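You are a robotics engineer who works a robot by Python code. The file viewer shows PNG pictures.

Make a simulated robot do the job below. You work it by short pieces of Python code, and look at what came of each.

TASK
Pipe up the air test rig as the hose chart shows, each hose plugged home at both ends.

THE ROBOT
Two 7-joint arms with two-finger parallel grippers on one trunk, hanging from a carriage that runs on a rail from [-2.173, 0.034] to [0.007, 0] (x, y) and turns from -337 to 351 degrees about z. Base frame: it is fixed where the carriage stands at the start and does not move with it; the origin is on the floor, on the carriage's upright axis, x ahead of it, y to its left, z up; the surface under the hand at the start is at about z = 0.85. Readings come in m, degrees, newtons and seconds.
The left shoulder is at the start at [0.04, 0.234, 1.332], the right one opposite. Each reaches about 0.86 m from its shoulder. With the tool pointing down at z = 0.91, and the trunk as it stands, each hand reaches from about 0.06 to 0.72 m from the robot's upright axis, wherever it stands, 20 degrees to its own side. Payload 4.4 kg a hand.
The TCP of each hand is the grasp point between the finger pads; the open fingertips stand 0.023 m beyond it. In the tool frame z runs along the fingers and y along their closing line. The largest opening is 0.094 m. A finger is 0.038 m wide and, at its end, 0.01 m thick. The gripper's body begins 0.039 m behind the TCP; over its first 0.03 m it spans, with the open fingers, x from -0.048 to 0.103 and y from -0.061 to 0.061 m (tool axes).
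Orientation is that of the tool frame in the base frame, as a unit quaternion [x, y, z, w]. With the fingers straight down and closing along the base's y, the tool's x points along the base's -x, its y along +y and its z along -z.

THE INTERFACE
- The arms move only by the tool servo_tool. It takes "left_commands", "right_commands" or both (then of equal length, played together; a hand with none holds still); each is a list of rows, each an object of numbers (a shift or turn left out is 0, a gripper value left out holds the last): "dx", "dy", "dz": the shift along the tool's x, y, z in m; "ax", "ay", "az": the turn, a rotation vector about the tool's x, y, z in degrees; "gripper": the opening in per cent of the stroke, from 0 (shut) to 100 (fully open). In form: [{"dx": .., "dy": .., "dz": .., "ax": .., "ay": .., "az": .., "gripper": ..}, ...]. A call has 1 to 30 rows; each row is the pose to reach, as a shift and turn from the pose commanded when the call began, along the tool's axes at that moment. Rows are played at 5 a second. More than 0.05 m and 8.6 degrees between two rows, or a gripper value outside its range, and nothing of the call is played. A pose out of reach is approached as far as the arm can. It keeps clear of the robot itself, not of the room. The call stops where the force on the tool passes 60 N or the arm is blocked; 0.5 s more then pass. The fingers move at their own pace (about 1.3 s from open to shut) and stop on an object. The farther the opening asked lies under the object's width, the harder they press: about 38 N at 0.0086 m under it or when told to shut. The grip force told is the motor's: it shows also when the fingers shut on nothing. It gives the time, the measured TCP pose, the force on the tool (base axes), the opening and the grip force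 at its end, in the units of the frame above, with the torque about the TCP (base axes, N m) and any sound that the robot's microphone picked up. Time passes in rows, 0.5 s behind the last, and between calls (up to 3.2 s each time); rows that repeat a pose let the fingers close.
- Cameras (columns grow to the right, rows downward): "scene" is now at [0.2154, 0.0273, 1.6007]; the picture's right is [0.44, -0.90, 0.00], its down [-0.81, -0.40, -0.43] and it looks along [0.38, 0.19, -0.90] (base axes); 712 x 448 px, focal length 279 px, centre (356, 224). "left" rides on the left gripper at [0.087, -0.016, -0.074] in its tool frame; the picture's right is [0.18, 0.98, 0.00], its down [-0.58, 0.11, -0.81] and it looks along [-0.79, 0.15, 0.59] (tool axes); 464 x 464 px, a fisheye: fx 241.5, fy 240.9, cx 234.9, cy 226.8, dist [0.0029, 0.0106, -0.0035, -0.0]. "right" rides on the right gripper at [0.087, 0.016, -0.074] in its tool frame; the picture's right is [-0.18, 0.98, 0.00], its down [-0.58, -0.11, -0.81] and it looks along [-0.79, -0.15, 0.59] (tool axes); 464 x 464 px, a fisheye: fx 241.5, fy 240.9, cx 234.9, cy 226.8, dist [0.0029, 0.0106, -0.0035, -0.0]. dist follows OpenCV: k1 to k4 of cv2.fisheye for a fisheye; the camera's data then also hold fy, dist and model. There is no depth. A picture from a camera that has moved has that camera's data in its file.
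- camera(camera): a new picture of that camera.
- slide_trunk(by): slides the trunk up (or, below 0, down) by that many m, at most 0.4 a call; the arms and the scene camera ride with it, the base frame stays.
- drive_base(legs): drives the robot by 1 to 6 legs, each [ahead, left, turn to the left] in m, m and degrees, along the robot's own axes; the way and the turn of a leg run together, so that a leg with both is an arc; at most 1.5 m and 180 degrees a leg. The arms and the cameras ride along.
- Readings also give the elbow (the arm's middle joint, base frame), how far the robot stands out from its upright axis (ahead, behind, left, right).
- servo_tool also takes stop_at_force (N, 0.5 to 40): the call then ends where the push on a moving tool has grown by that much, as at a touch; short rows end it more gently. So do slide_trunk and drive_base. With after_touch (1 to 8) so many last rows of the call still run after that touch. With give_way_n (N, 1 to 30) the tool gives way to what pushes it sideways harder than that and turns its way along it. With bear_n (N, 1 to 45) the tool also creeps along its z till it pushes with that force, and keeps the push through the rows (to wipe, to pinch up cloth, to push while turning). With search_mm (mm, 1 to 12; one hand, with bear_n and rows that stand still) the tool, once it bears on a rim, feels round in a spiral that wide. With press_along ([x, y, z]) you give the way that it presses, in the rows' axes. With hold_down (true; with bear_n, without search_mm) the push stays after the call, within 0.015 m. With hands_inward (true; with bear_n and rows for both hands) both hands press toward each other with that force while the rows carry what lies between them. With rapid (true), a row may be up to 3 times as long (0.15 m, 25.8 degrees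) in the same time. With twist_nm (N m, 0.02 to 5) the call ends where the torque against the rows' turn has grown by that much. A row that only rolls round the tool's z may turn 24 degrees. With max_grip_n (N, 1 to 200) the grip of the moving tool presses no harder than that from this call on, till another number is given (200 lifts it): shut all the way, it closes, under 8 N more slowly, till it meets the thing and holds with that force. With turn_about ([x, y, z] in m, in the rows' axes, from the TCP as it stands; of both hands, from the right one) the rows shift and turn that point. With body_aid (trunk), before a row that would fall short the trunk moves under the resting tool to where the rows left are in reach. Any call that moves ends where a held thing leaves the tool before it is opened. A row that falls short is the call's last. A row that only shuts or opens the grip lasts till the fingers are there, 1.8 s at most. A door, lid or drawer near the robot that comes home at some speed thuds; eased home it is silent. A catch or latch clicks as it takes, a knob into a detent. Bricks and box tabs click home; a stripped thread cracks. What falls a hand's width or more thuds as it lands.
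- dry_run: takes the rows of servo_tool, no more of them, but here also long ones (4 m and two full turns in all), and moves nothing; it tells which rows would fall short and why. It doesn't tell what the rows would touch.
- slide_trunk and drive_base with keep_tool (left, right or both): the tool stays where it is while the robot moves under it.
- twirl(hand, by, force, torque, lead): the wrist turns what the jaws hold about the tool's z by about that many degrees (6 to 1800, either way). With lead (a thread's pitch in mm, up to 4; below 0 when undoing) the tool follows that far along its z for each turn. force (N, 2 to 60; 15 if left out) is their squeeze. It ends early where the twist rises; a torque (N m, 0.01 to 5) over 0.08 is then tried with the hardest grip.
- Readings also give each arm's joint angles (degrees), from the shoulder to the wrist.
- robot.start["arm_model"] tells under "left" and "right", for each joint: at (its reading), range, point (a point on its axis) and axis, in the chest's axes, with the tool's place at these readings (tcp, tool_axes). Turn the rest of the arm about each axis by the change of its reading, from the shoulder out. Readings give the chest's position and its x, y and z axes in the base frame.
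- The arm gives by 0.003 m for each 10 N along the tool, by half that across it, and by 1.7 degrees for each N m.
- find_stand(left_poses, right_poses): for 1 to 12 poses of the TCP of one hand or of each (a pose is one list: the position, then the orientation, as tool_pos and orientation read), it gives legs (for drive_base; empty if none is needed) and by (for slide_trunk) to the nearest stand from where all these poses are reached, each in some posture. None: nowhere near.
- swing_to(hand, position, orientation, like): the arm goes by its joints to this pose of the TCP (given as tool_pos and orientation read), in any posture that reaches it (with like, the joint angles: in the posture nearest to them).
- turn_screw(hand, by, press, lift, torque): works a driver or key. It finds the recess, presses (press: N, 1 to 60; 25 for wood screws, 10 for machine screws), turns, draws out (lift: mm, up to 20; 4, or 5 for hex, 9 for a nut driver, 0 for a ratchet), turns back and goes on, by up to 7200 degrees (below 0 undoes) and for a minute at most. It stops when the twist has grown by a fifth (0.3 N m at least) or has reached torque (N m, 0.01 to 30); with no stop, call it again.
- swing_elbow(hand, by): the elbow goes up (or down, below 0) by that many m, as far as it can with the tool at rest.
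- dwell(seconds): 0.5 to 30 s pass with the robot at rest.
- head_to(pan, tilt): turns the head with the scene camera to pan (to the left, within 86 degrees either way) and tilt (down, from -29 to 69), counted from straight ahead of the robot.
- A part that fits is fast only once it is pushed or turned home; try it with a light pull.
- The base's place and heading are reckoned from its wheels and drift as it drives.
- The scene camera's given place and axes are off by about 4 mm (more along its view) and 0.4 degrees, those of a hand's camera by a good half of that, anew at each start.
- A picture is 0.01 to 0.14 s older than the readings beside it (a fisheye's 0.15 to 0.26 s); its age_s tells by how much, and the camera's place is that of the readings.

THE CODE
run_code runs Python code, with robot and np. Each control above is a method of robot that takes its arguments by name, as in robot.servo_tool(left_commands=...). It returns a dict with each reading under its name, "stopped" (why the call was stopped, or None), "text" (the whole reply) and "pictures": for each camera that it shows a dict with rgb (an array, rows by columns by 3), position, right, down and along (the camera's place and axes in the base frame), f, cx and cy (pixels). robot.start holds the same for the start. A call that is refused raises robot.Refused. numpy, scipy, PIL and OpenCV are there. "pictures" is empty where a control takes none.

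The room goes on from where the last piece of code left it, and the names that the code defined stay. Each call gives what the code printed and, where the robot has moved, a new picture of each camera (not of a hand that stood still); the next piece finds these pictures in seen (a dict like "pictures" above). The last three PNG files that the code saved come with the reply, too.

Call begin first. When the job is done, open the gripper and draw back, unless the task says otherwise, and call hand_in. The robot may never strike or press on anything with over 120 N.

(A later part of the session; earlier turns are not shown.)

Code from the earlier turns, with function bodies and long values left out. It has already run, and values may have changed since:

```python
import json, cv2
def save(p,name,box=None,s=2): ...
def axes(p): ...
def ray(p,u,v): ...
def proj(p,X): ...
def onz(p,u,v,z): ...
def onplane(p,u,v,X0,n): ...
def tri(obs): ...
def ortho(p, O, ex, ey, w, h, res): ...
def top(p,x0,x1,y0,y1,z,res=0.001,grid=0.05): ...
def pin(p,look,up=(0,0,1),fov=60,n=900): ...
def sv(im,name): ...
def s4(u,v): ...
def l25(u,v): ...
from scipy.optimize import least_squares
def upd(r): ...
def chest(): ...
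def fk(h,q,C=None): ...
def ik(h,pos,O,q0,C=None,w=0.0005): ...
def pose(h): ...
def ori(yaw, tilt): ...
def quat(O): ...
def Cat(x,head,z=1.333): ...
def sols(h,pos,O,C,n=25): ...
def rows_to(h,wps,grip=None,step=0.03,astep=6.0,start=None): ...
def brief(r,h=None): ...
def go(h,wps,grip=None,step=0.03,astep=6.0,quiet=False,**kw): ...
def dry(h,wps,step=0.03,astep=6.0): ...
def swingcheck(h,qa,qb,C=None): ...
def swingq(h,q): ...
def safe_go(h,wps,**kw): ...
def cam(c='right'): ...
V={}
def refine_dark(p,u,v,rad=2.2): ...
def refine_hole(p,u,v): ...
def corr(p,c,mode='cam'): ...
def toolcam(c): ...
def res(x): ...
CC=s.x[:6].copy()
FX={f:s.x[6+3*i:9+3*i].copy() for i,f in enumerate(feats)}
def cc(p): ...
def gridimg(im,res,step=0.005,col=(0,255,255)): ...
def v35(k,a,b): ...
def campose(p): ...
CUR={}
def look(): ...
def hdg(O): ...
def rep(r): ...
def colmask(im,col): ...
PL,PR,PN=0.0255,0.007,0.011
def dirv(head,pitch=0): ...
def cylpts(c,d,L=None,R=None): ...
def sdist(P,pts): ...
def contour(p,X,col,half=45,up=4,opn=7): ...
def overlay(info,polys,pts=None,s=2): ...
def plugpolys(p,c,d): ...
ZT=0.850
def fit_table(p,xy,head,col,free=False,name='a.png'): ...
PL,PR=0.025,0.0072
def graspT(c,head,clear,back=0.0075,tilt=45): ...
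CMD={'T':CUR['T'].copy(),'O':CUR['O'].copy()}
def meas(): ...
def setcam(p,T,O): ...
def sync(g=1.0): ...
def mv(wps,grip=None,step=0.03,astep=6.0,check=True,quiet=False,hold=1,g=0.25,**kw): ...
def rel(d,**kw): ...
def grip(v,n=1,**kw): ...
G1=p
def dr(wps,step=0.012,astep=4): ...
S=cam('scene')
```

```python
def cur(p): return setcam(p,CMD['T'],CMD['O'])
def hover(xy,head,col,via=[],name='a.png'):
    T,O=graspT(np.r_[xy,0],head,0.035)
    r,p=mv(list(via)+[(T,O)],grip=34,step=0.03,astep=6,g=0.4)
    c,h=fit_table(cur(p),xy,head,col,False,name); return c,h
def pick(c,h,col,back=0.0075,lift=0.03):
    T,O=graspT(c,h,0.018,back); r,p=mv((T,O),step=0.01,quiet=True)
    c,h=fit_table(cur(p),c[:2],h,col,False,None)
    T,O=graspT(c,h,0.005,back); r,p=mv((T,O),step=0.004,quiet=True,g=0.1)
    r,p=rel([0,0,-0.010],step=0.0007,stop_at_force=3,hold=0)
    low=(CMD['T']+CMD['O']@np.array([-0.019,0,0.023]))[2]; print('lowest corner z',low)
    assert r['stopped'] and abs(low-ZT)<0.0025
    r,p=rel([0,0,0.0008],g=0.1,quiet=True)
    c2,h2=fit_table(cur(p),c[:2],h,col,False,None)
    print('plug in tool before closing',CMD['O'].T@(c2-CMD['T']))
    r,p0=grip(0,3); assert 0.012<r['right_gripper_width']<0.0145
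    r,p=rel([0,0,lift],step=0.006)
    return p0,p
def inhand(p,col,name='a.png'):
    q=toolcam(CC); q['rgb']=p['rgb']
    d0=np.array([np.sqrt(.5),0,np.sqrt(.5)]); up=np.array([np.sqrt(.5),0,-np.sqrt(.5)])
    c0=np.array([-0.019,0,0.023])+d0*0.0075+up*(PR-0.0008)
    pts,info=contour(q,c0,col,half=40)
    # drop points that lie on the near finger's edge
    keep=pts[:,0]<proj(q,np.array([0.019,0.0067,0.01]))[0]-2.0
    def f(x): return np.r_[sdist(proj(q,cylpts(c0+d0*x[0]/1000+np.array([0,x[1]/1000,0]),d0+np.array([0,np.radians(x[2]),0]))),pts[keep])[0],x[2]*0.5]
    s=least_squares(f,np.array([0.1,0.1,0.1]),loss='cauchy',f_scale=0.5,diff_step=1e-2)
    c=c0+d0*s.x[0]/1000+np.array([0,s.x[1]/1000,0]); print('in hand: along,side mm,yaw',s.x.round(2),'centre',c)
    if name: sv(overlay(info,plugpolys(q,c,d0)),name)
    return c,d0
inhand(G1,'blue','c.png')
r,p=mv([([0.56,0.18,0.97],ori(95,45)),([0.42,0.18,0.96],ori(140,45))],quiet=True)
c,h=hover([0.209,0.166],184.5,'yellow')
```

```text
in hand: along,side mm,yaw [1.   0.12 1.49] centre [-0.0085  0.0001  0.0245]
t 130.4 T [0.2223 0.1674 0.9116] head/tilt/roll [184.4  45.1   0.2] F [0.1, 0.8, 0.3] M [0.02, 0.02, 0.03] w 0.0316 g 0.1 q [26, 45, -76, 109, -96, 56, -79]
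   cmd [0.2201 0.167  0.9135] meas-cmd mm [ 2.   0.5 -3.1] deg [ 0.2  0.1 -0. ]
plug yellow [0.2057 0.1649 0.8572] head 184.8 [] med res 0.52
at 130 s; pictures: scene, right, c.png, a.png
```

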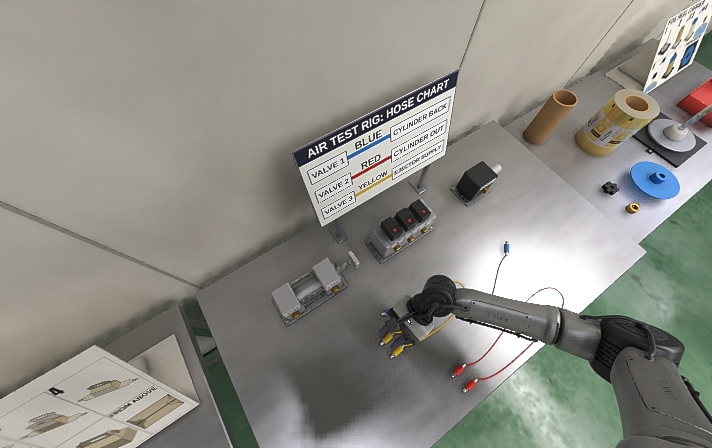

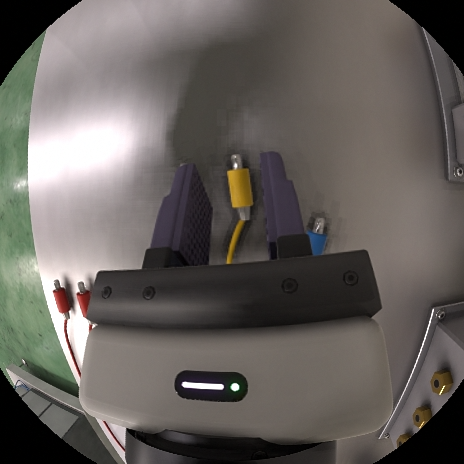

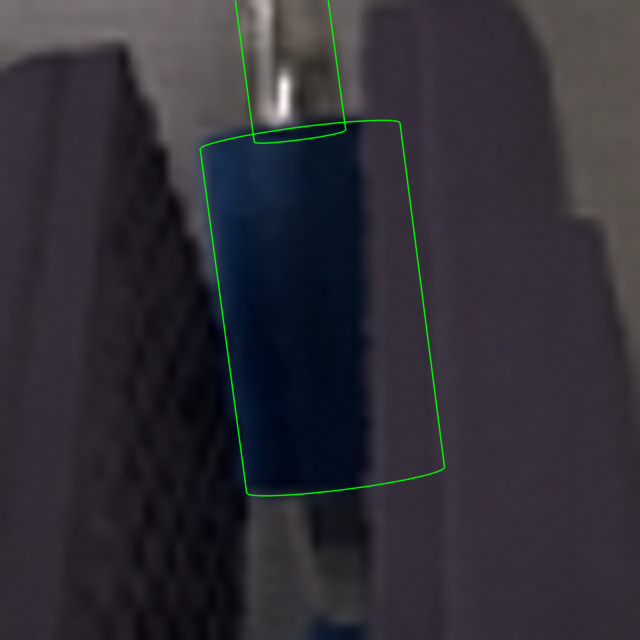

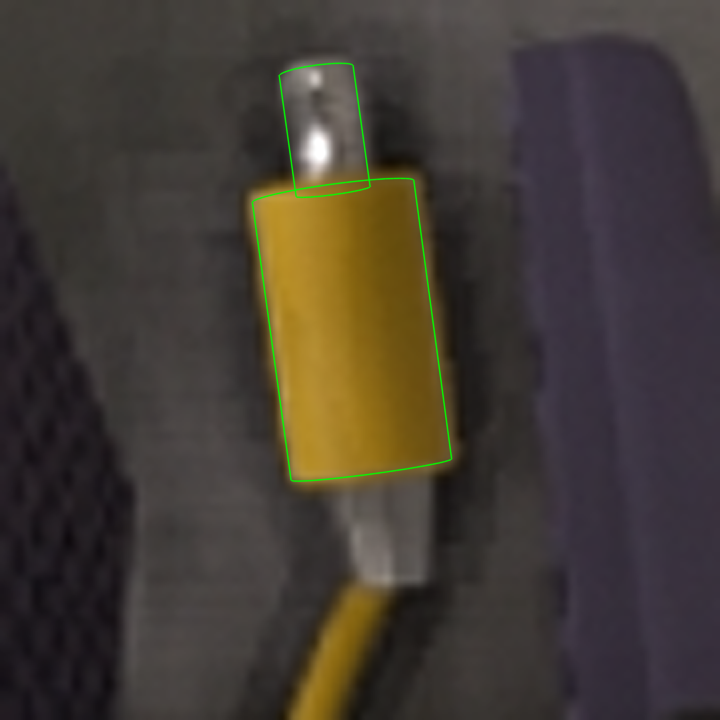

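```python
r,p=rel([0,0,0.001],g=0.4)
c,h=fit_table(cur(p),c[:2],h,'yellow',False,None)
p0,p=pick(c,h,'yellow')
cH,dH=inhand(p,'yellow')
```

```text
t 130.9 T [0.2205 0.1675 0.9126] head/tilt/roll [184.4  45.1   0.2] F [0.7, -1.2, 0.4] M [-0.03, 0.03, 0.04] w 0.0316 g 0.0 q [26, 45, -76, 109, -97, 56, -78]
   cmd [0.2201 0.167  0.9137] meas-cmd mm [-0.1  0.  -2. ] deg [ 0.1  0.  -0.1]
plug yellow [0.2066 0.1646 0.8572] head 185.0 [] med res 0.54
plug yellow [0.2066 0.1641 0.8572] head 185.4 [] med res 0.24
t 135.8 T [0.2157 0.165  0.879 ] head/tilt/roll [185.2  44.6  -0.2] F [0.8, 0.1, -0.3] M [0.01, -0.01, 0.03] w 0.0316 g 0.0 q [25, 42, -77, 104, -97, 56, -82]
  STOPPED stopped in row 12 (right hand): the force on the tool changed by as much as was asked; the commanded pose now lies on the row's line, as far along as the tool got
  txt ["stopped in row 12 (right hand): the force on the tool changed by as much as was asked; the commanded pose now lies on the row's line, as far along as the tool got"]
   cmd [0.217  0.1651 0.8791] meas-cmd mm [-1.2 -0.3  0. ] deg [-0.1 -0.3 -0.1]
lowest corner z 0.8494076203560431
plug yellow [0.2083 0.1636 0.8572] head 185.3 [] med res 0.44
plug in tool before closing [-0.0099 -0.0007  0.0222]
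t 137.7 T [0.2158 0.1654 0.8795] head/tilt/roll [185.2  44.6  -0.2] F [-1.1, 0.9, -0.1] M [0.0, 0.0, 0.02] w 0.0137 g 38.4 q [25, 42, -77, 104, -97, 56, -82]
  txt ['left_mean force: [0.1, -0.08, -0.04]', 'right_mean force: [0.23, -0.06, 0.15]']
t 139.3 T [0.2162 0.1656 0.9104] head/tilt/roll [185.5  44.7  -0.2] F [0.3, -0.5, -0.9] M [0.01, 0.02, 0.01] w 0.0137 g 38.3 q [26, 44, -76, 109, -97, 57, -78]
   cmd [0.2167 0.1652 0.9101] meas-cmd mm [-0.8  0.3  0.8] deg [-0.1 -0.3  0.1]
in hand: along,side mm,yaw [-2.07  0.67 -0.96] centre [-0.0106  0.0007  0.0223]
at 139 s; pictures: scene, right, a.png
```

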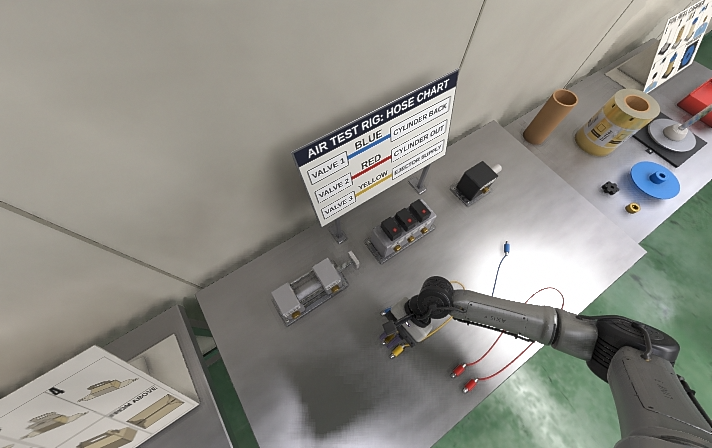

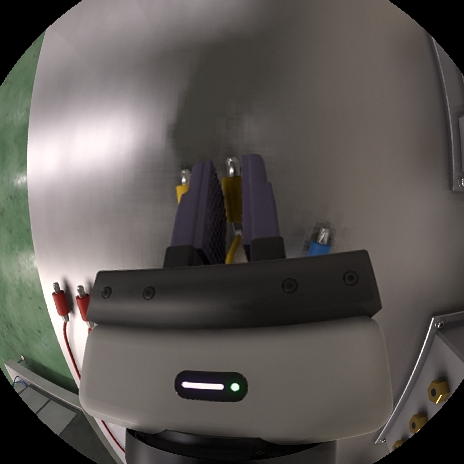

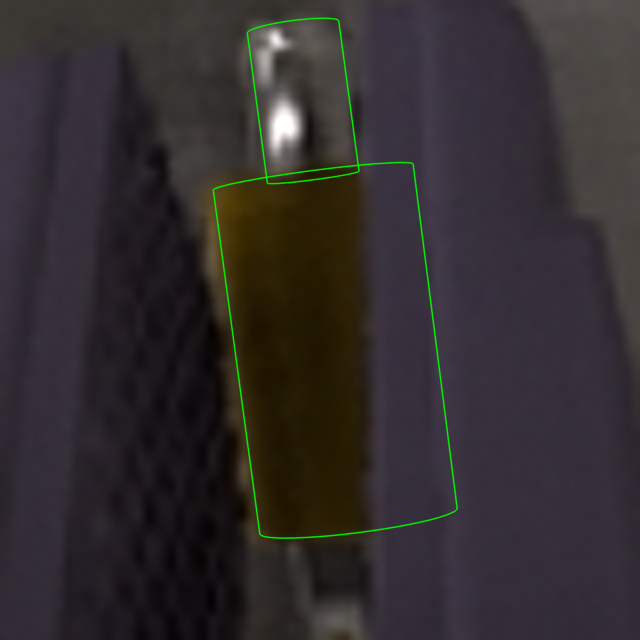

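```python
PR=0.0073
HEAD=89.1; DP=dirv(HEAD); OP=ori(HEAD,45); SIDE=np.array([DP[1],-DP[0],0])
def tipT(hole,gap,cH,dH,O=None):
    O=OP if O is None else O
    return np.array(hole)-DP*gap-O@(cH+dH*(PL/2+PN))
r,p=mv([([0.24,0.21,0.97],ori(175,45)),([0.34,0.26,0.98],ori(150,45)),([0.47,0.27,0.97],ori(120,45))],step=0.013,astep=4)
S=cam('scene'); sv(top(S,0.1,0.8,-0.05,0.4,0.853,0.0006),'a.png')
r,p=mv([([0.62,0.27,0.95],ori(100,45)),(tipT(FX['E'],0.04,cH,dH),OP)],step=0.012,astep=4,g=0.4)
S=cam('scene'); sv(top(S,0.1,0.8,-0.05,0.4,0.853,0.0006),'b.png')
E1=cur(p)
save(p,'c.png',(160,50,320,250),5)
```

```text
t 145.0 T [0.4692 0.2689 0.9687] head/tilt/roll [120.2  44.9  -0.3] F [0.2, 0.7, -0.7] M [0.03, 0.03, 0.0] w 0.0137 g 38.2 q [25, 58, -56, 100, -95, 33, -42]
   cmd [0.4698 0.2699 0.9698] meas-cmd mm [-0.8 -0.3 -0.6] deg [-0.2  0.2  0.2]
t 149.8 T [0.7174 0.2575 0.9213] head/tilt/roll [89.  44.9 -0.2] F [0.1, 0.2, -1.0] M [-0.01, -0.02, -0.03] w 0.0137 g 37.7 q [29, 50, -43, 56, -75, 34, -61]
   cmd [0.7189 0.2575 0.9212] meas-cmd mm [-1.8  0.1  0.2] deg [-0.2  0.2 -0.1]
at 150 s; pictures: scene, right, a.png, b.png, c.png
```

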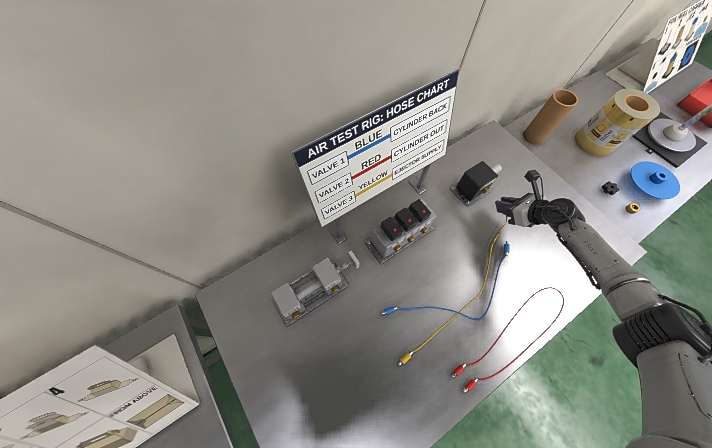

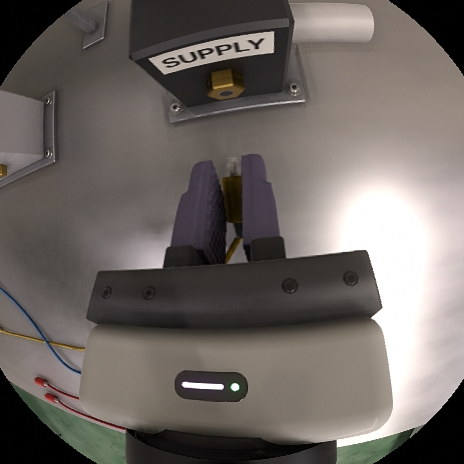

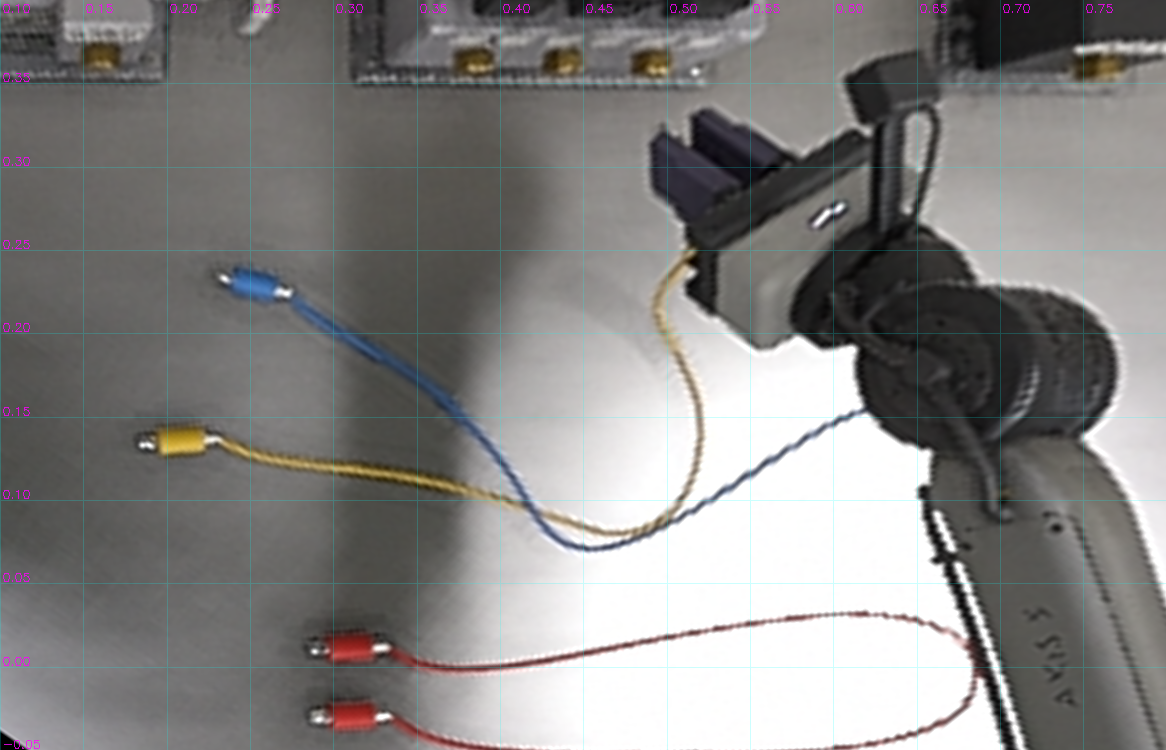

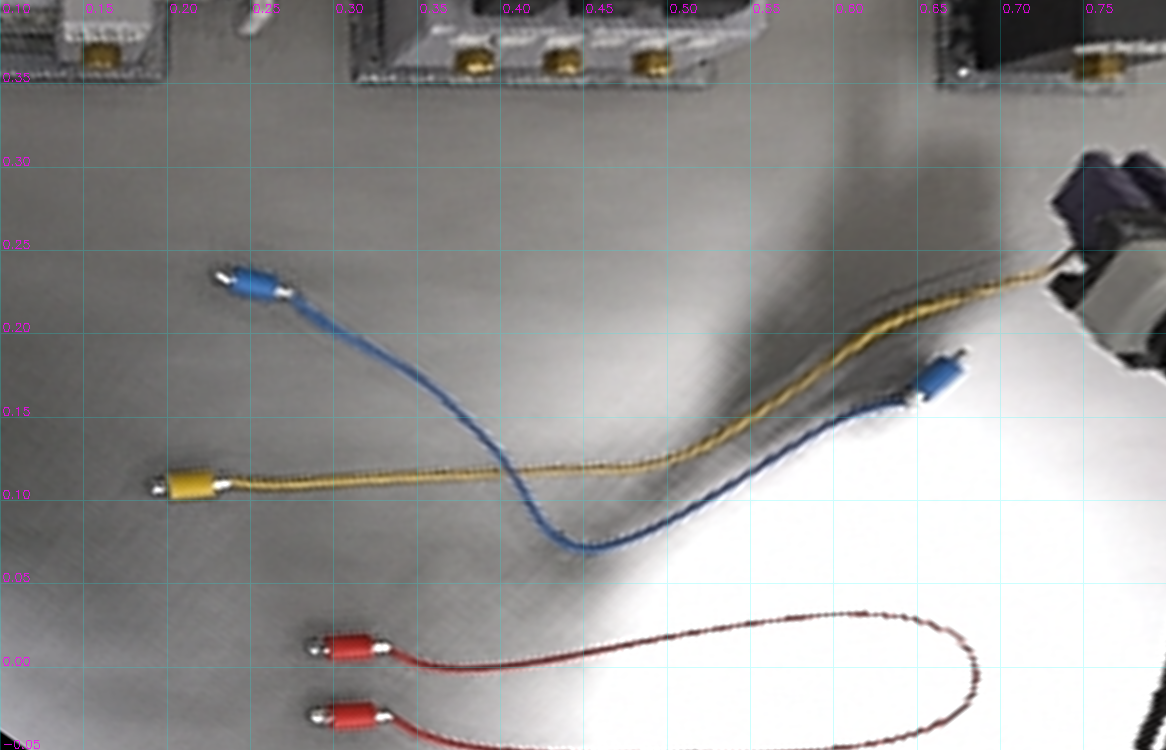

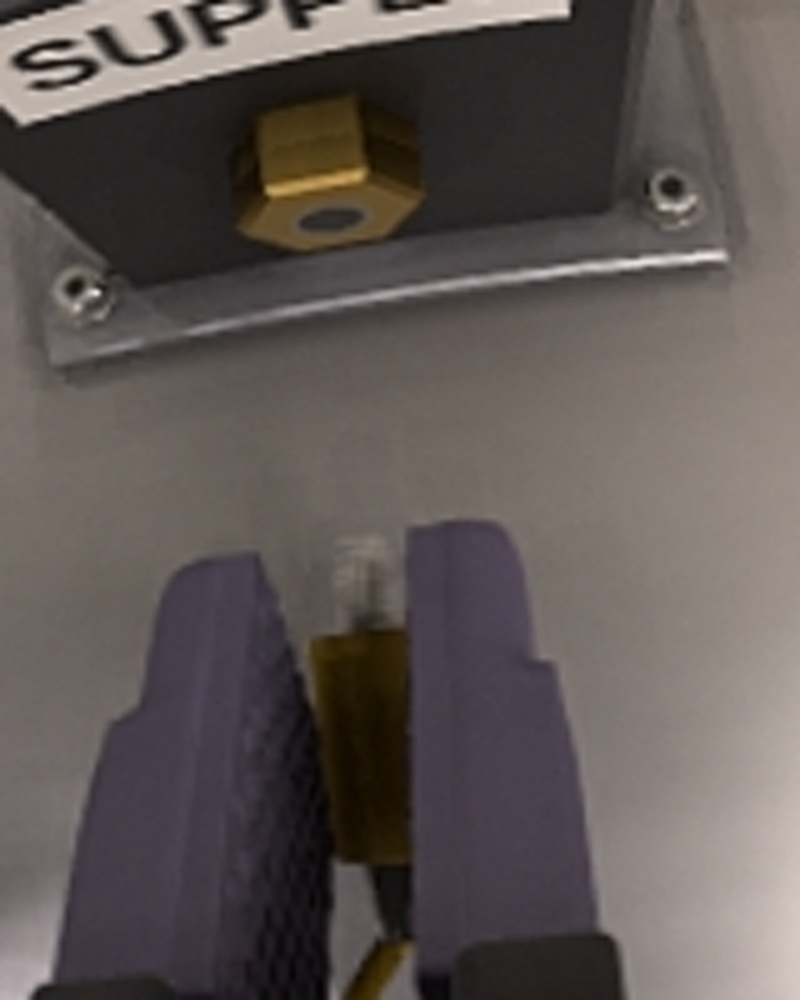

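```python
AF,BL=0.019,0.012
def hexpts(h,af=None,bl=None,ch=0.0007):
    af=AF if af is None else af; bl=BL if bl is None else bl
    t=np.radians(np.arange(6)*60); u=np.cos(t)[:,None]*SIDE+np.sin(t)[:,None]*np.array([0,0,1.]); R=af/np.sqrt(3)
    return np.vstack([h+u*(R-ch),h+u*R+DP*ch,h+u*R+DP*bl])
def brass(p,X,half=34,up=4):
    u,v=np.round(proj(p,X+DP*0.006)).astype(int); u0,v0=max(u-half,0),max(v-half,0)
    im=cv2.resize(p['rgb'][v0:v+half,u0:u+half].astype(np.uint8),None,fx=up,fy=up,interpolation=cv2.INTER_CUBIC)
    f=im.astype(np.float32); s=(f[...,0]+f[...,1]-2*f[...,2])/(f.sum(2)+15)
    m=(s>0.19).astype(np.uint8); m=cv2.morphologyEx(m,cv2.MORPH_CLOSE,np.ones((5,5),np.uint8))
    n,lab,st,ce=cv2.connectedComponentsWithStats(m); i=min([i for i in range(1,n) if st[i,4]>1500],key=lambda i:np.hypot(*(ce[i]-[(u-u0)*up,(v-v0)*up])))
    cs=cv2.findContours((lab==i).astype(np.uint8),cv2.RETR_EXTERNAL,cv2.CHAIN_APPROX_NONE)[0][0][:,0,:]
    return (cs+0.5)/up-0.5+[u0,v0],(u0,v0,up,im)
def circ(h,R): 
    t=np.linspace(0,2*np.pi,32); return h+R*(np.cos(t)[:,None]*SIDE+np.sin(t)[:,None]*np.array([0,0,1.]))
def fit_port(views,h0,zfix=None,free=False,name='a.png'):
    D=[brass(p,h0) for p in views]; h0=np.array(h0,float)
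    def hh(x): return np.r_[h0[:2]+x[:2]/1000,(h0[2]+x[2]/1000) if zfix is None else zfix]
    def f(x): return np.concatenate([sdist(proj(p,hexpts(hh(x),*(x[3:5]/1000 if free else ()))),d[0])[0] for p,d in zip(views,D)]+[[x[2]*1e-2]])
    s=least_squares(f,np.r_[0.1,0.1,0.1,[19,12] if free else []],loss='cauchy',f_scale=0.5,diff_step=1e-2); h=hh(s.x)
    print('port',h,s.x[3:].round(2),'med res %.2f'%np.median(abs(f(s.x))))
    if name:
        ims=[cv2.resize(overlay(d[1],[sdist(proj(p,hexpts(h,*(s.x[3:5]/1000 if free else ()))),np.zeros((1,2)))[1],proj(p,circ(h,0.0037))]),(480,480)) for p,d in zip(views,D)]
        sv(np.hstack(ims[-3:]),name)
    return h
EV=[E1]
for gap in (0.024,0.010):
    r,p=mv((tipT(FX['E'],gap,cH,dH),OP),step=0.004,g=0.0,hold=2); EV.append(cur(p))
h=fit_port(EV,FX['E'],free=True)
h=fit_port(EV,FX['E'],name='b.png')
for v in EV: fit_port([v],FX['E'],zfix=0.8978,name=None)
for k in('e1','e2','e3'): fit_port([cc(V[k])],FX['E'],zfix=0.8978,name=None)
fit_port([cc(V[k]) for k in('e1','e2','e3','v6')],FX['E'],free=True,name=None)
fit_port([cc(V[k]) for k in('v1','v2','v3','v4','v5')],FX['P3'],free=True,name=None)
save(p,'c.png',(160,80,320,250),6)
```

```text
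t 151.4 T [0.7194 0.2702 0.9201] head/tilt/roll [89.1 45.2  0. ] F [-0.3, 0.4, 0.5] M [0.0, 0.01, 0.02] w 0.0137 g 38.3 q [31, 48, -43, 53, -75, 35, -62]
  txt ['left_mean force: [0.43, -0.24, -0.76]', 'right_mean force: [-0.79, 0.56, -0.04]']
   cmd [0.7199 0.2734 0.9211] meas-cmd mm [-0.4 -2.4 -1.3] deg [ 0.2 -0.1  0.1]
t 152.7 T [0.7197 0.2855 0.9196] head/tilt/roll [89.2 45.2  0.1] F [-0.3, -0.7, 0.4] M [0.03, -0.02, 0.01] w 0.0137 g 38.2 q [33, 46, -43, 50, -76, 36, -62]
  txt ['left_mean force: [0.27, -0.02, -0.01]', 'right_mean force: [0.08, -0.23, 0.0]']
   cmd [0.7201 0.2874 0.9211] meas-cmd mm [ 0.2 -1.7 -1.1] deg [ 0.2 -0.1  0.1]
port [0.7196 0.3381 0.8771] [22.43 15.62] med res 0.99
port [0.7216 0.3323 0.8964] [] med res 1.85
port [0.7219 0.3292 0.8978] [] med res 0.80
port [0.7222 0.3317 0.8978] [] med res 1.54
port [0.7216 0.3348 0.8978] [] med res 1.40
port [0.7216 0.329  0.8978] [] med res 0.96
port [0.7209 0.3285 0.8978] [] med res 0.58
port [0.7216 0.3306 0.8978] [] med res 1.03
port [0.7216 0.3289 0.8978] [20.21 12.23] med res 0.58
port [0.4715 0.3328 0.8984] [19.23 11.43] med res 0.49
at 153 s; pictures: scene, right, a.png, b.png, c.png
```

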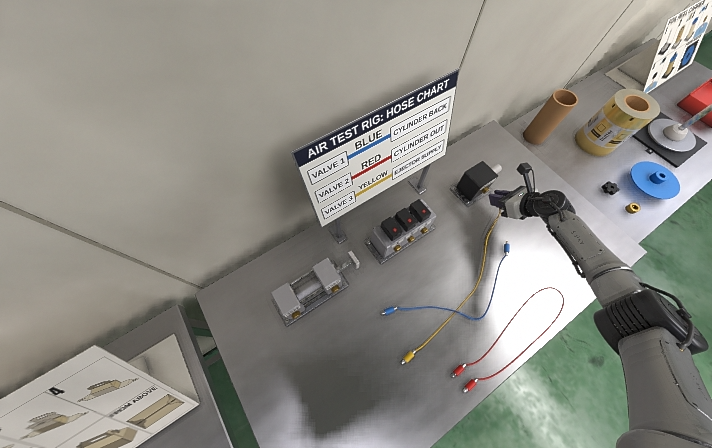

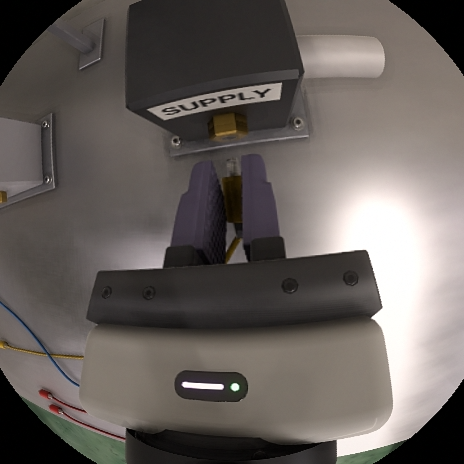

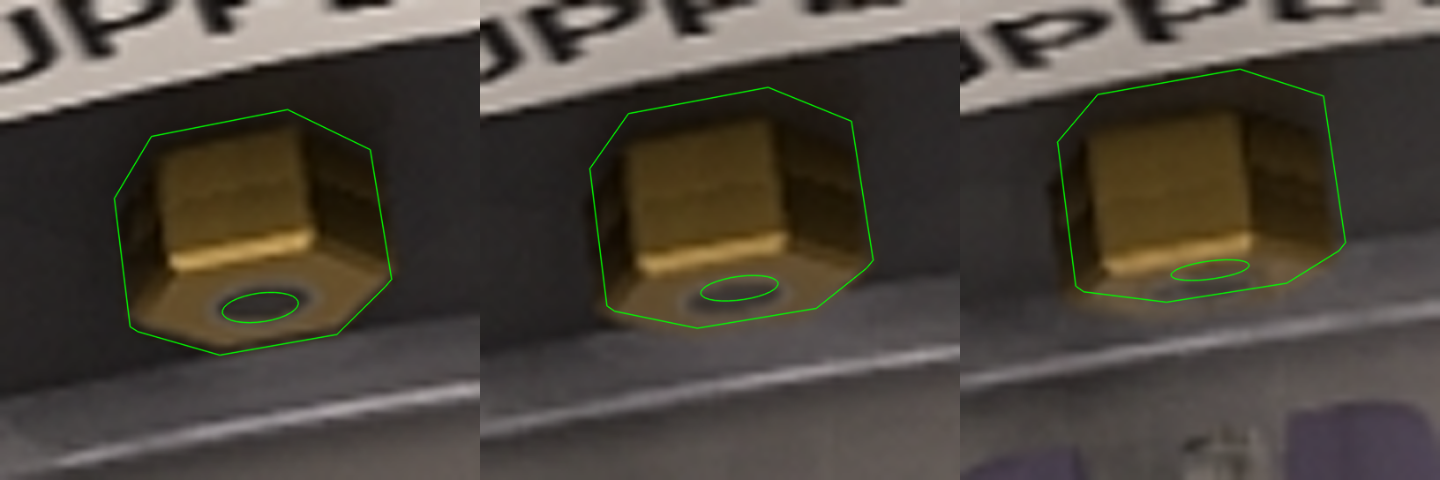

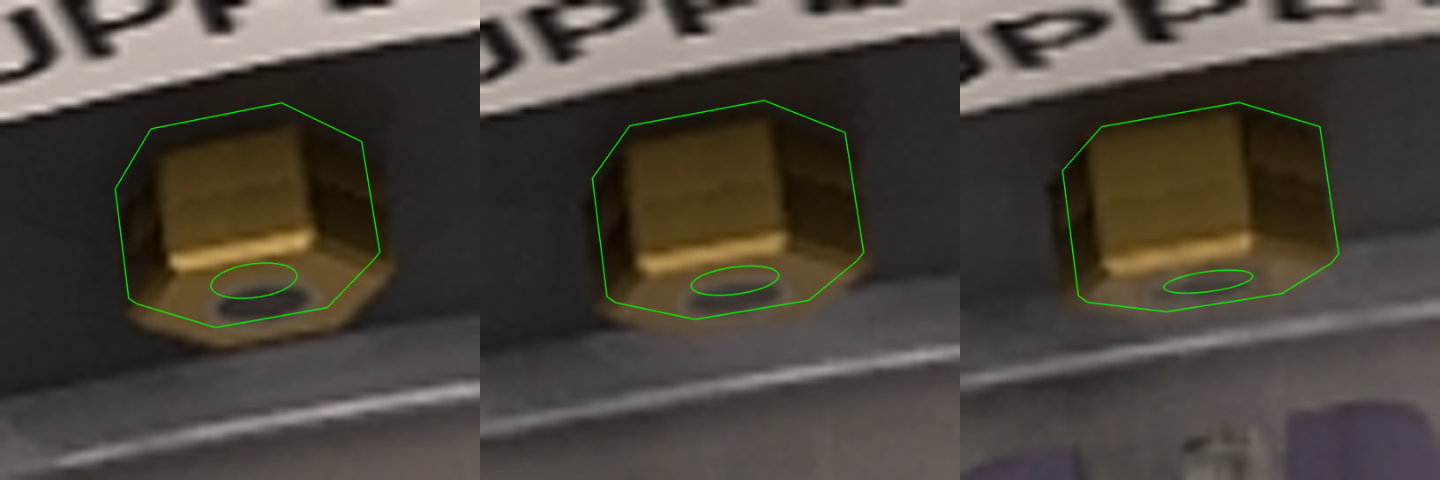

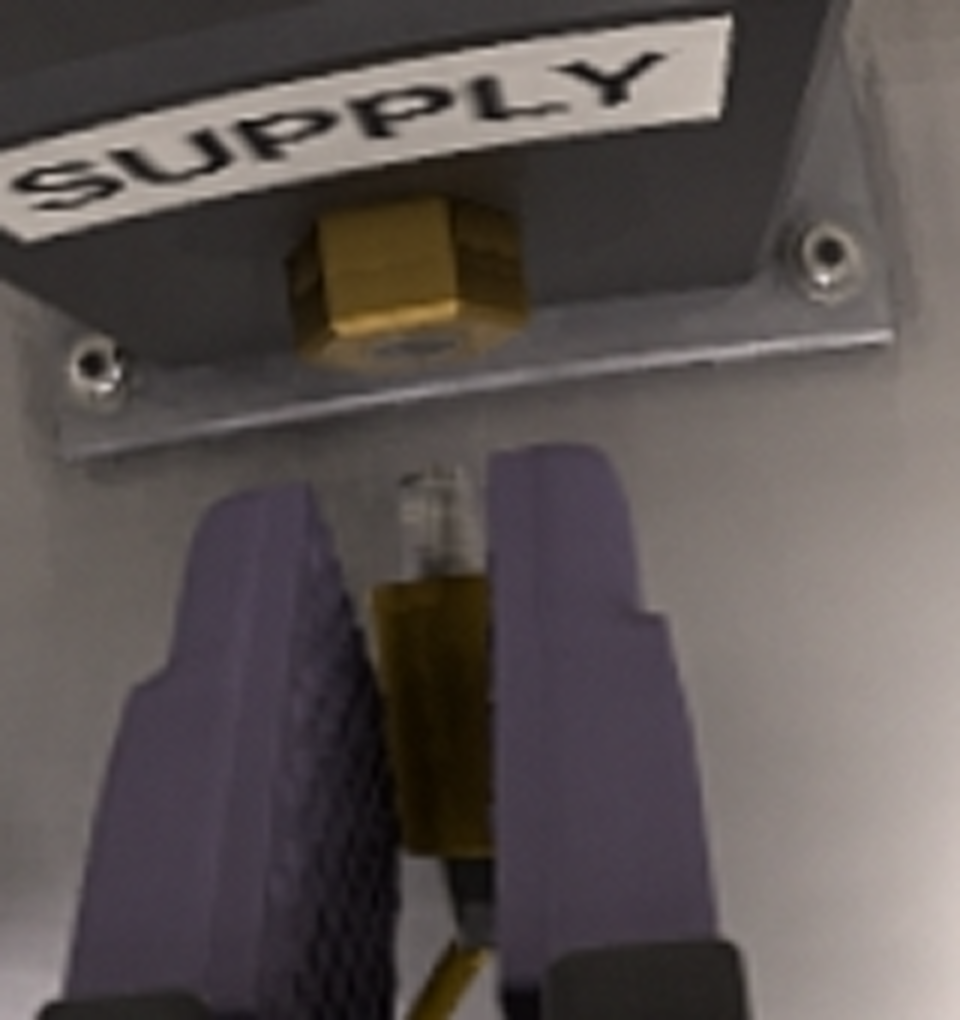

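```python
def hole_rel(p,u,v,cH,dH):
    # hole relative to plug tip (ahead, to the +tool-y side), taking it level with the plug axis
    q=toolcam(CC); up=np.array([dH[2],0,-dH[0]]); tip=cH+dH*(PL/2+PN)
    X=onplane(q,u,v,tip,up); return (X-tip)@dH,(X-tip)[1]
obs=[]
for v,(a,b) in zip(EV,[(263,301),(257,297),(247,292)]):
    _,(u0,v0,up,im)=brass(v,FX['E']); u,w=u0+(a+.5)*68/480-.5,v0+(b+.5)*68/480-.5
    print(np.array(hole_rel(v,u,w,cH,dH))*1000, onz(cc(v['raw']),u,w,0.8978)); obs.append((cc(v['raw']),u,w))
print(tri(obs))
inhand(p,'yellow')
```

```text
[40.4592  1.5248] [0.7207 0.3296 0.8978]
[25.2103  0.2753] [0.7213 0.3269 0.8978]
[11.963   0.0795] [0.7212 0.329  0.8978]
(array([0.7214, 0.3276, 0.9005]), [0.9, 1.5, 0.8])
in hand: along,side mm,yaw [-3.12 -5.49  0.07] centre [-0.0113 -0.0055  0.0215]
at 153 s; pictures: a.png
```

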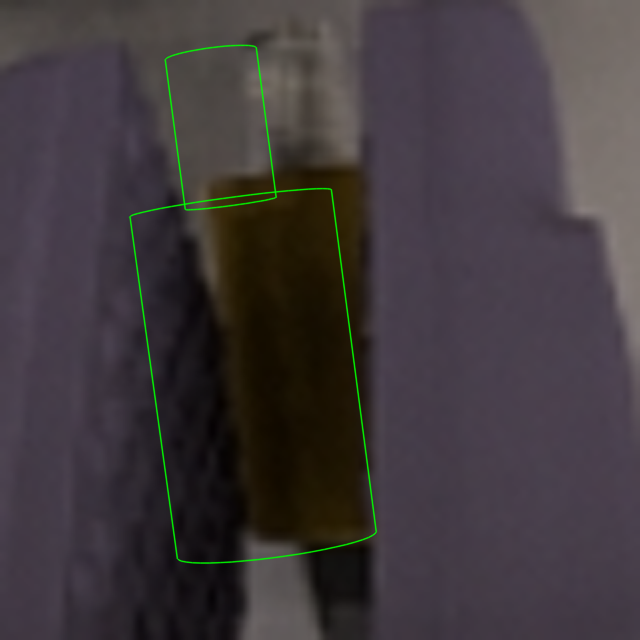

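```python
T0=CUR['T'].copy()
r,p=rel(DP*0.022,step=0.0008,stop_at_force=5,hold=0)
print('advance',(CUR['T']-T0)*1000); print(r['text'])
save(p,'c.png',(170,110,300,250),7)
```

```text
t 157.1 T [0.7201 0.2974 0.9191] head/tilt/roll [89.2 44.8  0.1] F [-0.9, -2.2, 0.4] M [-0.03, 0.03, 0.03] w 0.0137 g 38.2 q [35, 44, -44, 49, -77, 36, -62]
  STOPPED stopped in row 19 (right hand): the force on the tool changed by as much as was asked; the commanded pose now lies on the row's line, as far along as the tool got
  txt ["stopped in row 19 (right hand): the force on the tool changed by as much as was asked; the commanded pose now lies on the row's line, as far along as the tool got"]
   cmd [0.7203 0.2978 0.9211] meas-cmd mm [-0.1  0.  -1.1] deg [-0.1 -0.2 -0. ]
advance [ 0.4166 11.8957 -0.444 ]
time_s: 157.1
left_tool_pos: [-0.5075, -0.1985, 1.068]
left_orientation: [-0.426, 0.775, -0.345, -0.314]
left_wrist_force: [1.4, -0.2, -0.1]
left_moment: [0.02, 0.01, 0.02]
left_gripper_width: 0.094
left_grasp_force: 0.0
left_joint angles: [-51.3, 71.8, -94.5, 114.7, -2.5, -29.8, 83.6]
left_elbow: [-0.5413, 0.2219, 1.3041]
right_tool_pos: [0.7204, 0.2984, 0.9212]
right_orientation: [0.659, 0.649, 0.274, -0.266]
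right_wrist_force: [-0.9, -2.2, 0.4]
right_moment: [-0.03, 0.03, 0.03]
right_gripper_width: 0.0137
right_grasp_force: 38.2
right_joint angles: [35.1, 44.3, -44.3, 48.6, -77.0, 35.9, -61.6]
right_elbow: [0.5254, -0.0448, 1.1731]
right joints allow a turn about the tool's z of: [290.0, -110.0]
trunk travel left (down, up): [-0.529, 0.241]
robot x, y, heading: [-0.0004, -0.003, 60.9]
stands out: [0.647, 0.456, 0.652, 0.6]
chest position: [0.0001, -0.0014, 1.3922]
chest axes: [[0.4909, 0.8712, -0.0003], [-0.8712, 0.4909, -0.0002], [0.0, 0.0003, 1.0]]
head pan, tilt: [-5.1, 64.9]
stopped in row 19 (right hand): the force on the tool changed by as much as was asked; the commanded pose now lies on the row's line, as far along as the tool got
at 157 s; pictures: scene, right, c.png
```

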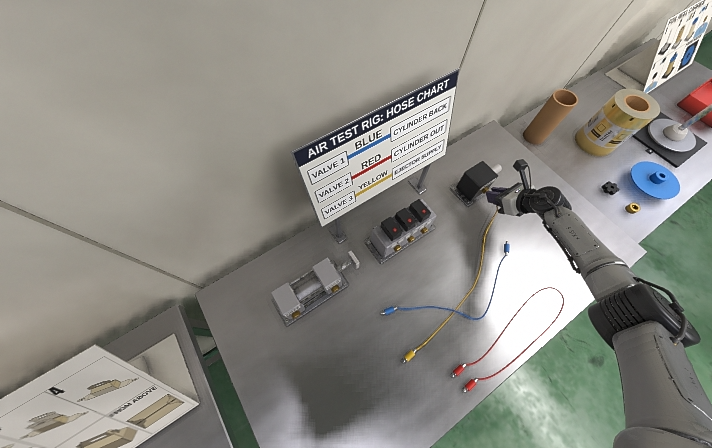

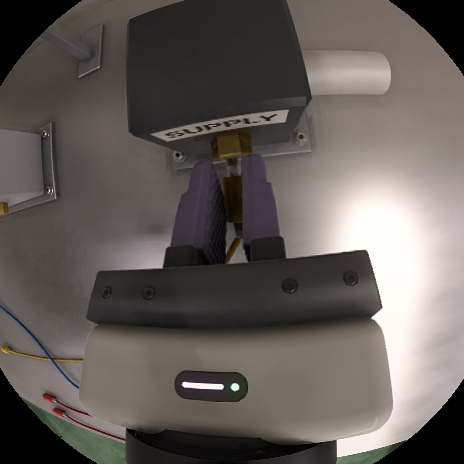

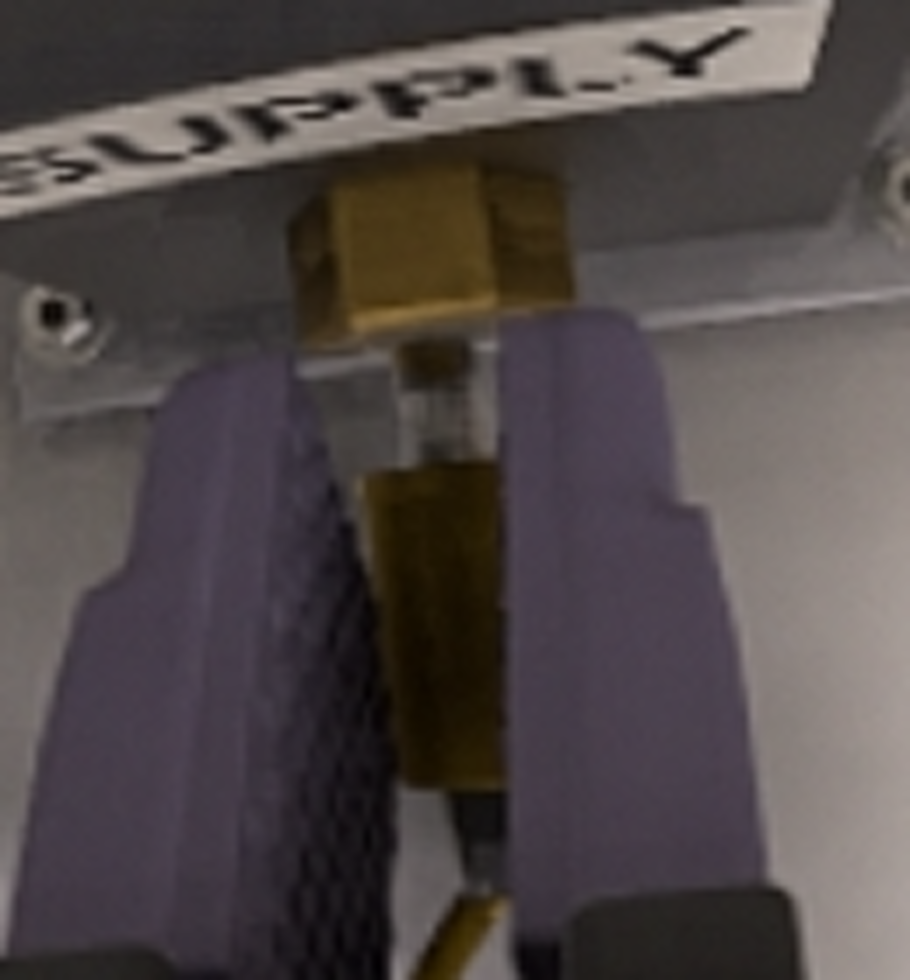

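```python
T1=CUR['T'].copy()
def search(bear=18,mm=3,n=3):
    T1=CUR['T'].copy()
    r=upd(robot.servo_tool(right_commands=[{}]*n,bear_n=bear,search_mm=mm,press_along=[float(v) for v in CMD['O'].T@DP]))
    p,e,a=sync(1.0); rep(r); d=CUR['T']-T1; print('moved side,ahead,up mm',np.array([d@SIDE,d@DP,d[2]])*1000)
    return r,p
r,p=search()
save(p,'c.png',(170,110,300,250),7)
```

```text
t 159.9 T [0.7192 0.3035 0.9239] head/tilt/roll [88.9 42.9  0.1] F [-0.6, -5.3, 0.0] M [-0.06, -0.03, 0.01] w 0.0137 g 38.7 q [37, 44, -47, 48, -79, 36, -58]
  STOPPED stopped in row 3 (right hand): it sank and bears again, or is held from two sides; the commanded pose is now the measured one
  txt ['left_mean force: [-0.02, 0.16, 0.15]', 'right_mean force: [-0.23, -7.46, 2.05]', 'the right tool went since the first touch: [0.0006, 0.0069, 0.0018]', 'stopped in row 3 (right hand): it sank and bears again, or is held from two sides; the commanded pose is now the measured one']
moved side,ahead,up mm [-0.9661  6.0309  4.736 ]
at 160 s; pictures: scene, right, c.png
```

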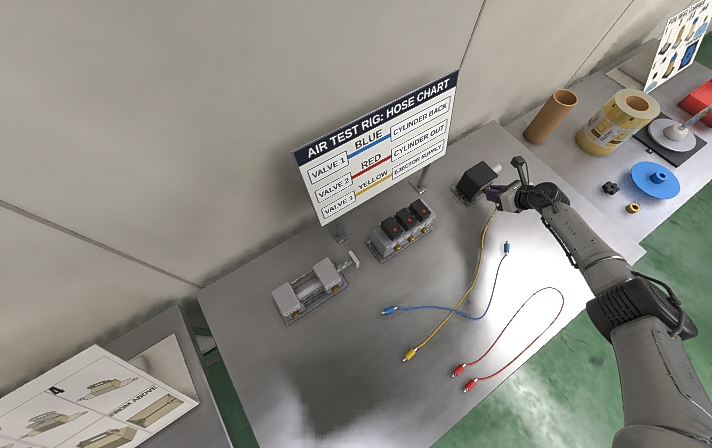

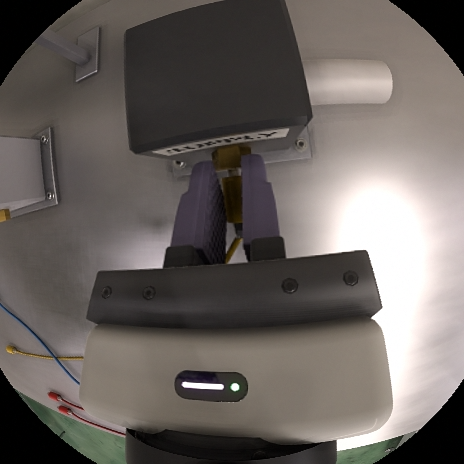

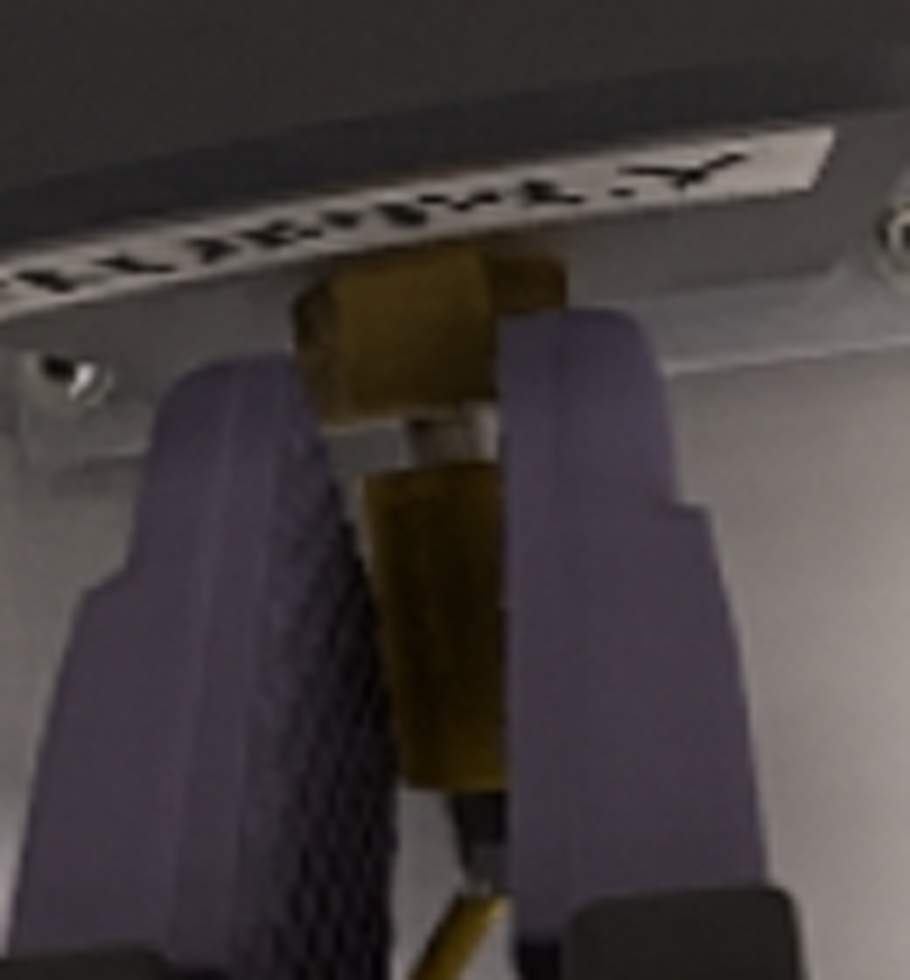

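```python
def force(n=0.6):
    r=upd(robot.dwell(seconds=n)); k=[k for k in r if 'right' in k and 'mean' in k]
    F=np.array(r[k[0]] if k else r['right_wrist_force']); return np.array([F@SIDE,F@DP,F[2]]),r
def nudge(side=0,ahead=0,up=0,O=None,about=None,hold=3,n=None,**kw):
    d=(SIDE*side+DP*ahead+np.array([0,0,up]))/1000
    T=CMD['T']+d
    if O is not None: T=T+CMD['O']@about-O@about
    r,p=mv((T,O),step=0.0008 if n is None else n,astep=0.7,hold=hold,g=0,quiet=True,check=False,**kw)
    k=[k for k in r if 'right' in k and 'mean' in k]; F=np.array(r[k[0]] if k else r['right_wrist_force'])
    known=tuple(k+':' for k in robot.start)+('right joints allow','left joints allow','left_mean','right_mean')
    ex=[l for l in r['text'].split('\n') if l.strip() and not l.startswith(known)]
    tip=CUR['T']+CUR['O']@(cH+dH*(PL/2+PN))
    print('F side,ahead,up',np.array([F@SIDE,F@DP,F[2]]).round(1),'M',r['right_moment'],'tip',tip,'T2',r['right_tool_pos'],'htr',np.round(hdg(CUR['O']),1),'w',r['right_gripper_width'],ex)
    return r,p
tipv=cH+dH*(PL/2+PN)
r,p=nudge(O=OP,about=cH+dH*(PL/2+PN-0.003))
for i in range(4):
    r,p=nudge(ahead=1.5)
save(p,'c.png',(170,110,300,250),7)
```

```text
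F side,ahead,up [-2.  -4.2  0.8] M [-0.12, 0.04, 0.04] tip [0.7225 0.3351 0.8979] T2 [0.7219, 0.3038, 0.9228] htr [89.2 44.9 -0.2] w 0.0137 []
F side,ahead,up [-3.4 -8.6  2.9] M [-0.1, 0.09, 0.06] tip [0.722  0.3355 0.8982] T2 [0.722, 0.3038, 0.9229] htr [89.3 44.8 -0.2] w 0.0137 []
F side,ahead,up [-2.7 -9.7  2. ] M [-0.16, 0.07, 0.06] tip [0.7213 0.3348 0.8989] T2 [0.722, 0.3039, 0.923] htr [89.3 44.7 -0.2] w 0.0137 []
F side,ahead,up [ -3.3 -12.2   2.8] M [-0.2, 0.05, 0.09] tip [0.7212 0.3343 0.8974] T2 [0.722, 0.304, 0.923] htr [89.2 44.5 -0.2] w 0.0137 []
F side,ahead,up [ -3.4 -14.    3.4] M [-0.22, 0.07, 0.04] tip [0.721  0.3357 0.8981] T2 [0.722, 0.304, 0.9231] htr [89.2 44.4 -0.1] w 0.0137 []
at 166 s; pictures: scene, c.png
```

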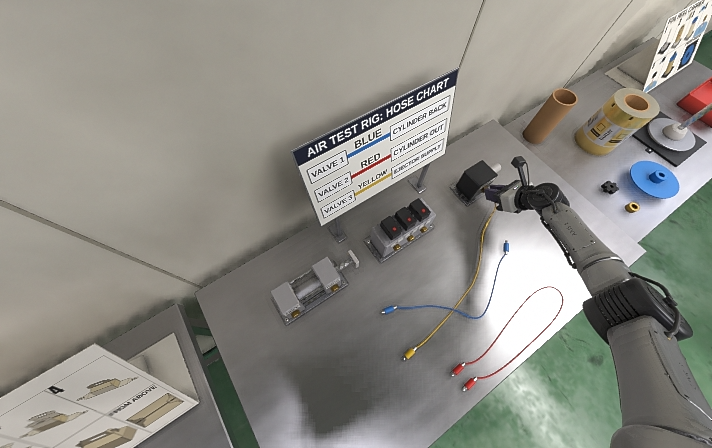

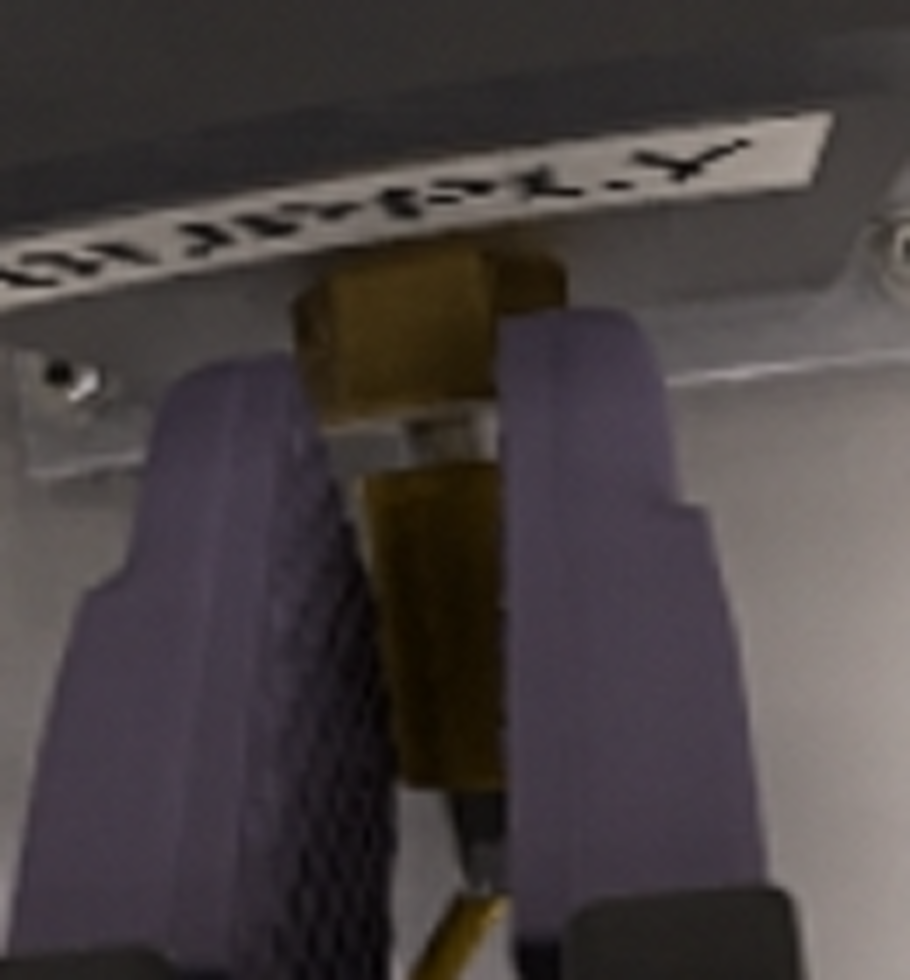

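```python
def Fof(r):
    k=[k for k in r if 'right' in k and 'mean' in k]; F=np.array(r[k[0]] if k else r['right_wrist_force']); return np.array([F@SIDE,F@DP,F[2]])
r,p=nudge(side=-1.0,up=1.0)
y0=r['right_tool_pos'][1]
for i in range(8):
    F=Fof(r)
    r,p=nudge(ahead=1.5,side=np.clip(F[0]*0.2,-0.7,0.7),up=np.clip(F[2]*0.2,-0.7,0.7))
    if Fof(r)[1]<-30 or r['right_tool_pos'][1]-y0>0.003: break
save(p,'c.png',(170,110,300,250),7)
```

```text
F side,ahead,up [ -3.4 -14.    3.4] M [-0.22, 0.07, 0.12] tip [0.7209 0.3358 0.8981] T2 [0.722, 0.3041, 0.9231] htr [89.2 44.4 -0.1] w 0.0137 []
F side,ahead,up [ -0.5 -14.6   0.6] M [-0.29, -0.02, -0.02] tip [0.7211 0.3345 0.8981] T2 [0.7218, 0.3041, 0.9231] htr [89.  44.3  0. ] w 0.0137 []
F side,ahead,up [  0.8 -12.7  -2.3] M [-0.38, -0.02, -0.03] tip [0.7225 0.3387 0.8984] T2 [0.7208, 0.3069, 0.9232] htr [89.  44.3  0.2] w 0.0137 ['heard: snap']
F side,ahead,up [ -0.8 -13.7   1. ] M [-0.28, 0.02, 0.04] tip [0.7225 0.339  0.8984] T2 [0.7209, 0.3071, 0.9232] htr [89.2 44.4  0.1] w 0.0137 []
at 170 s; pictures: scene, right, c.png
```

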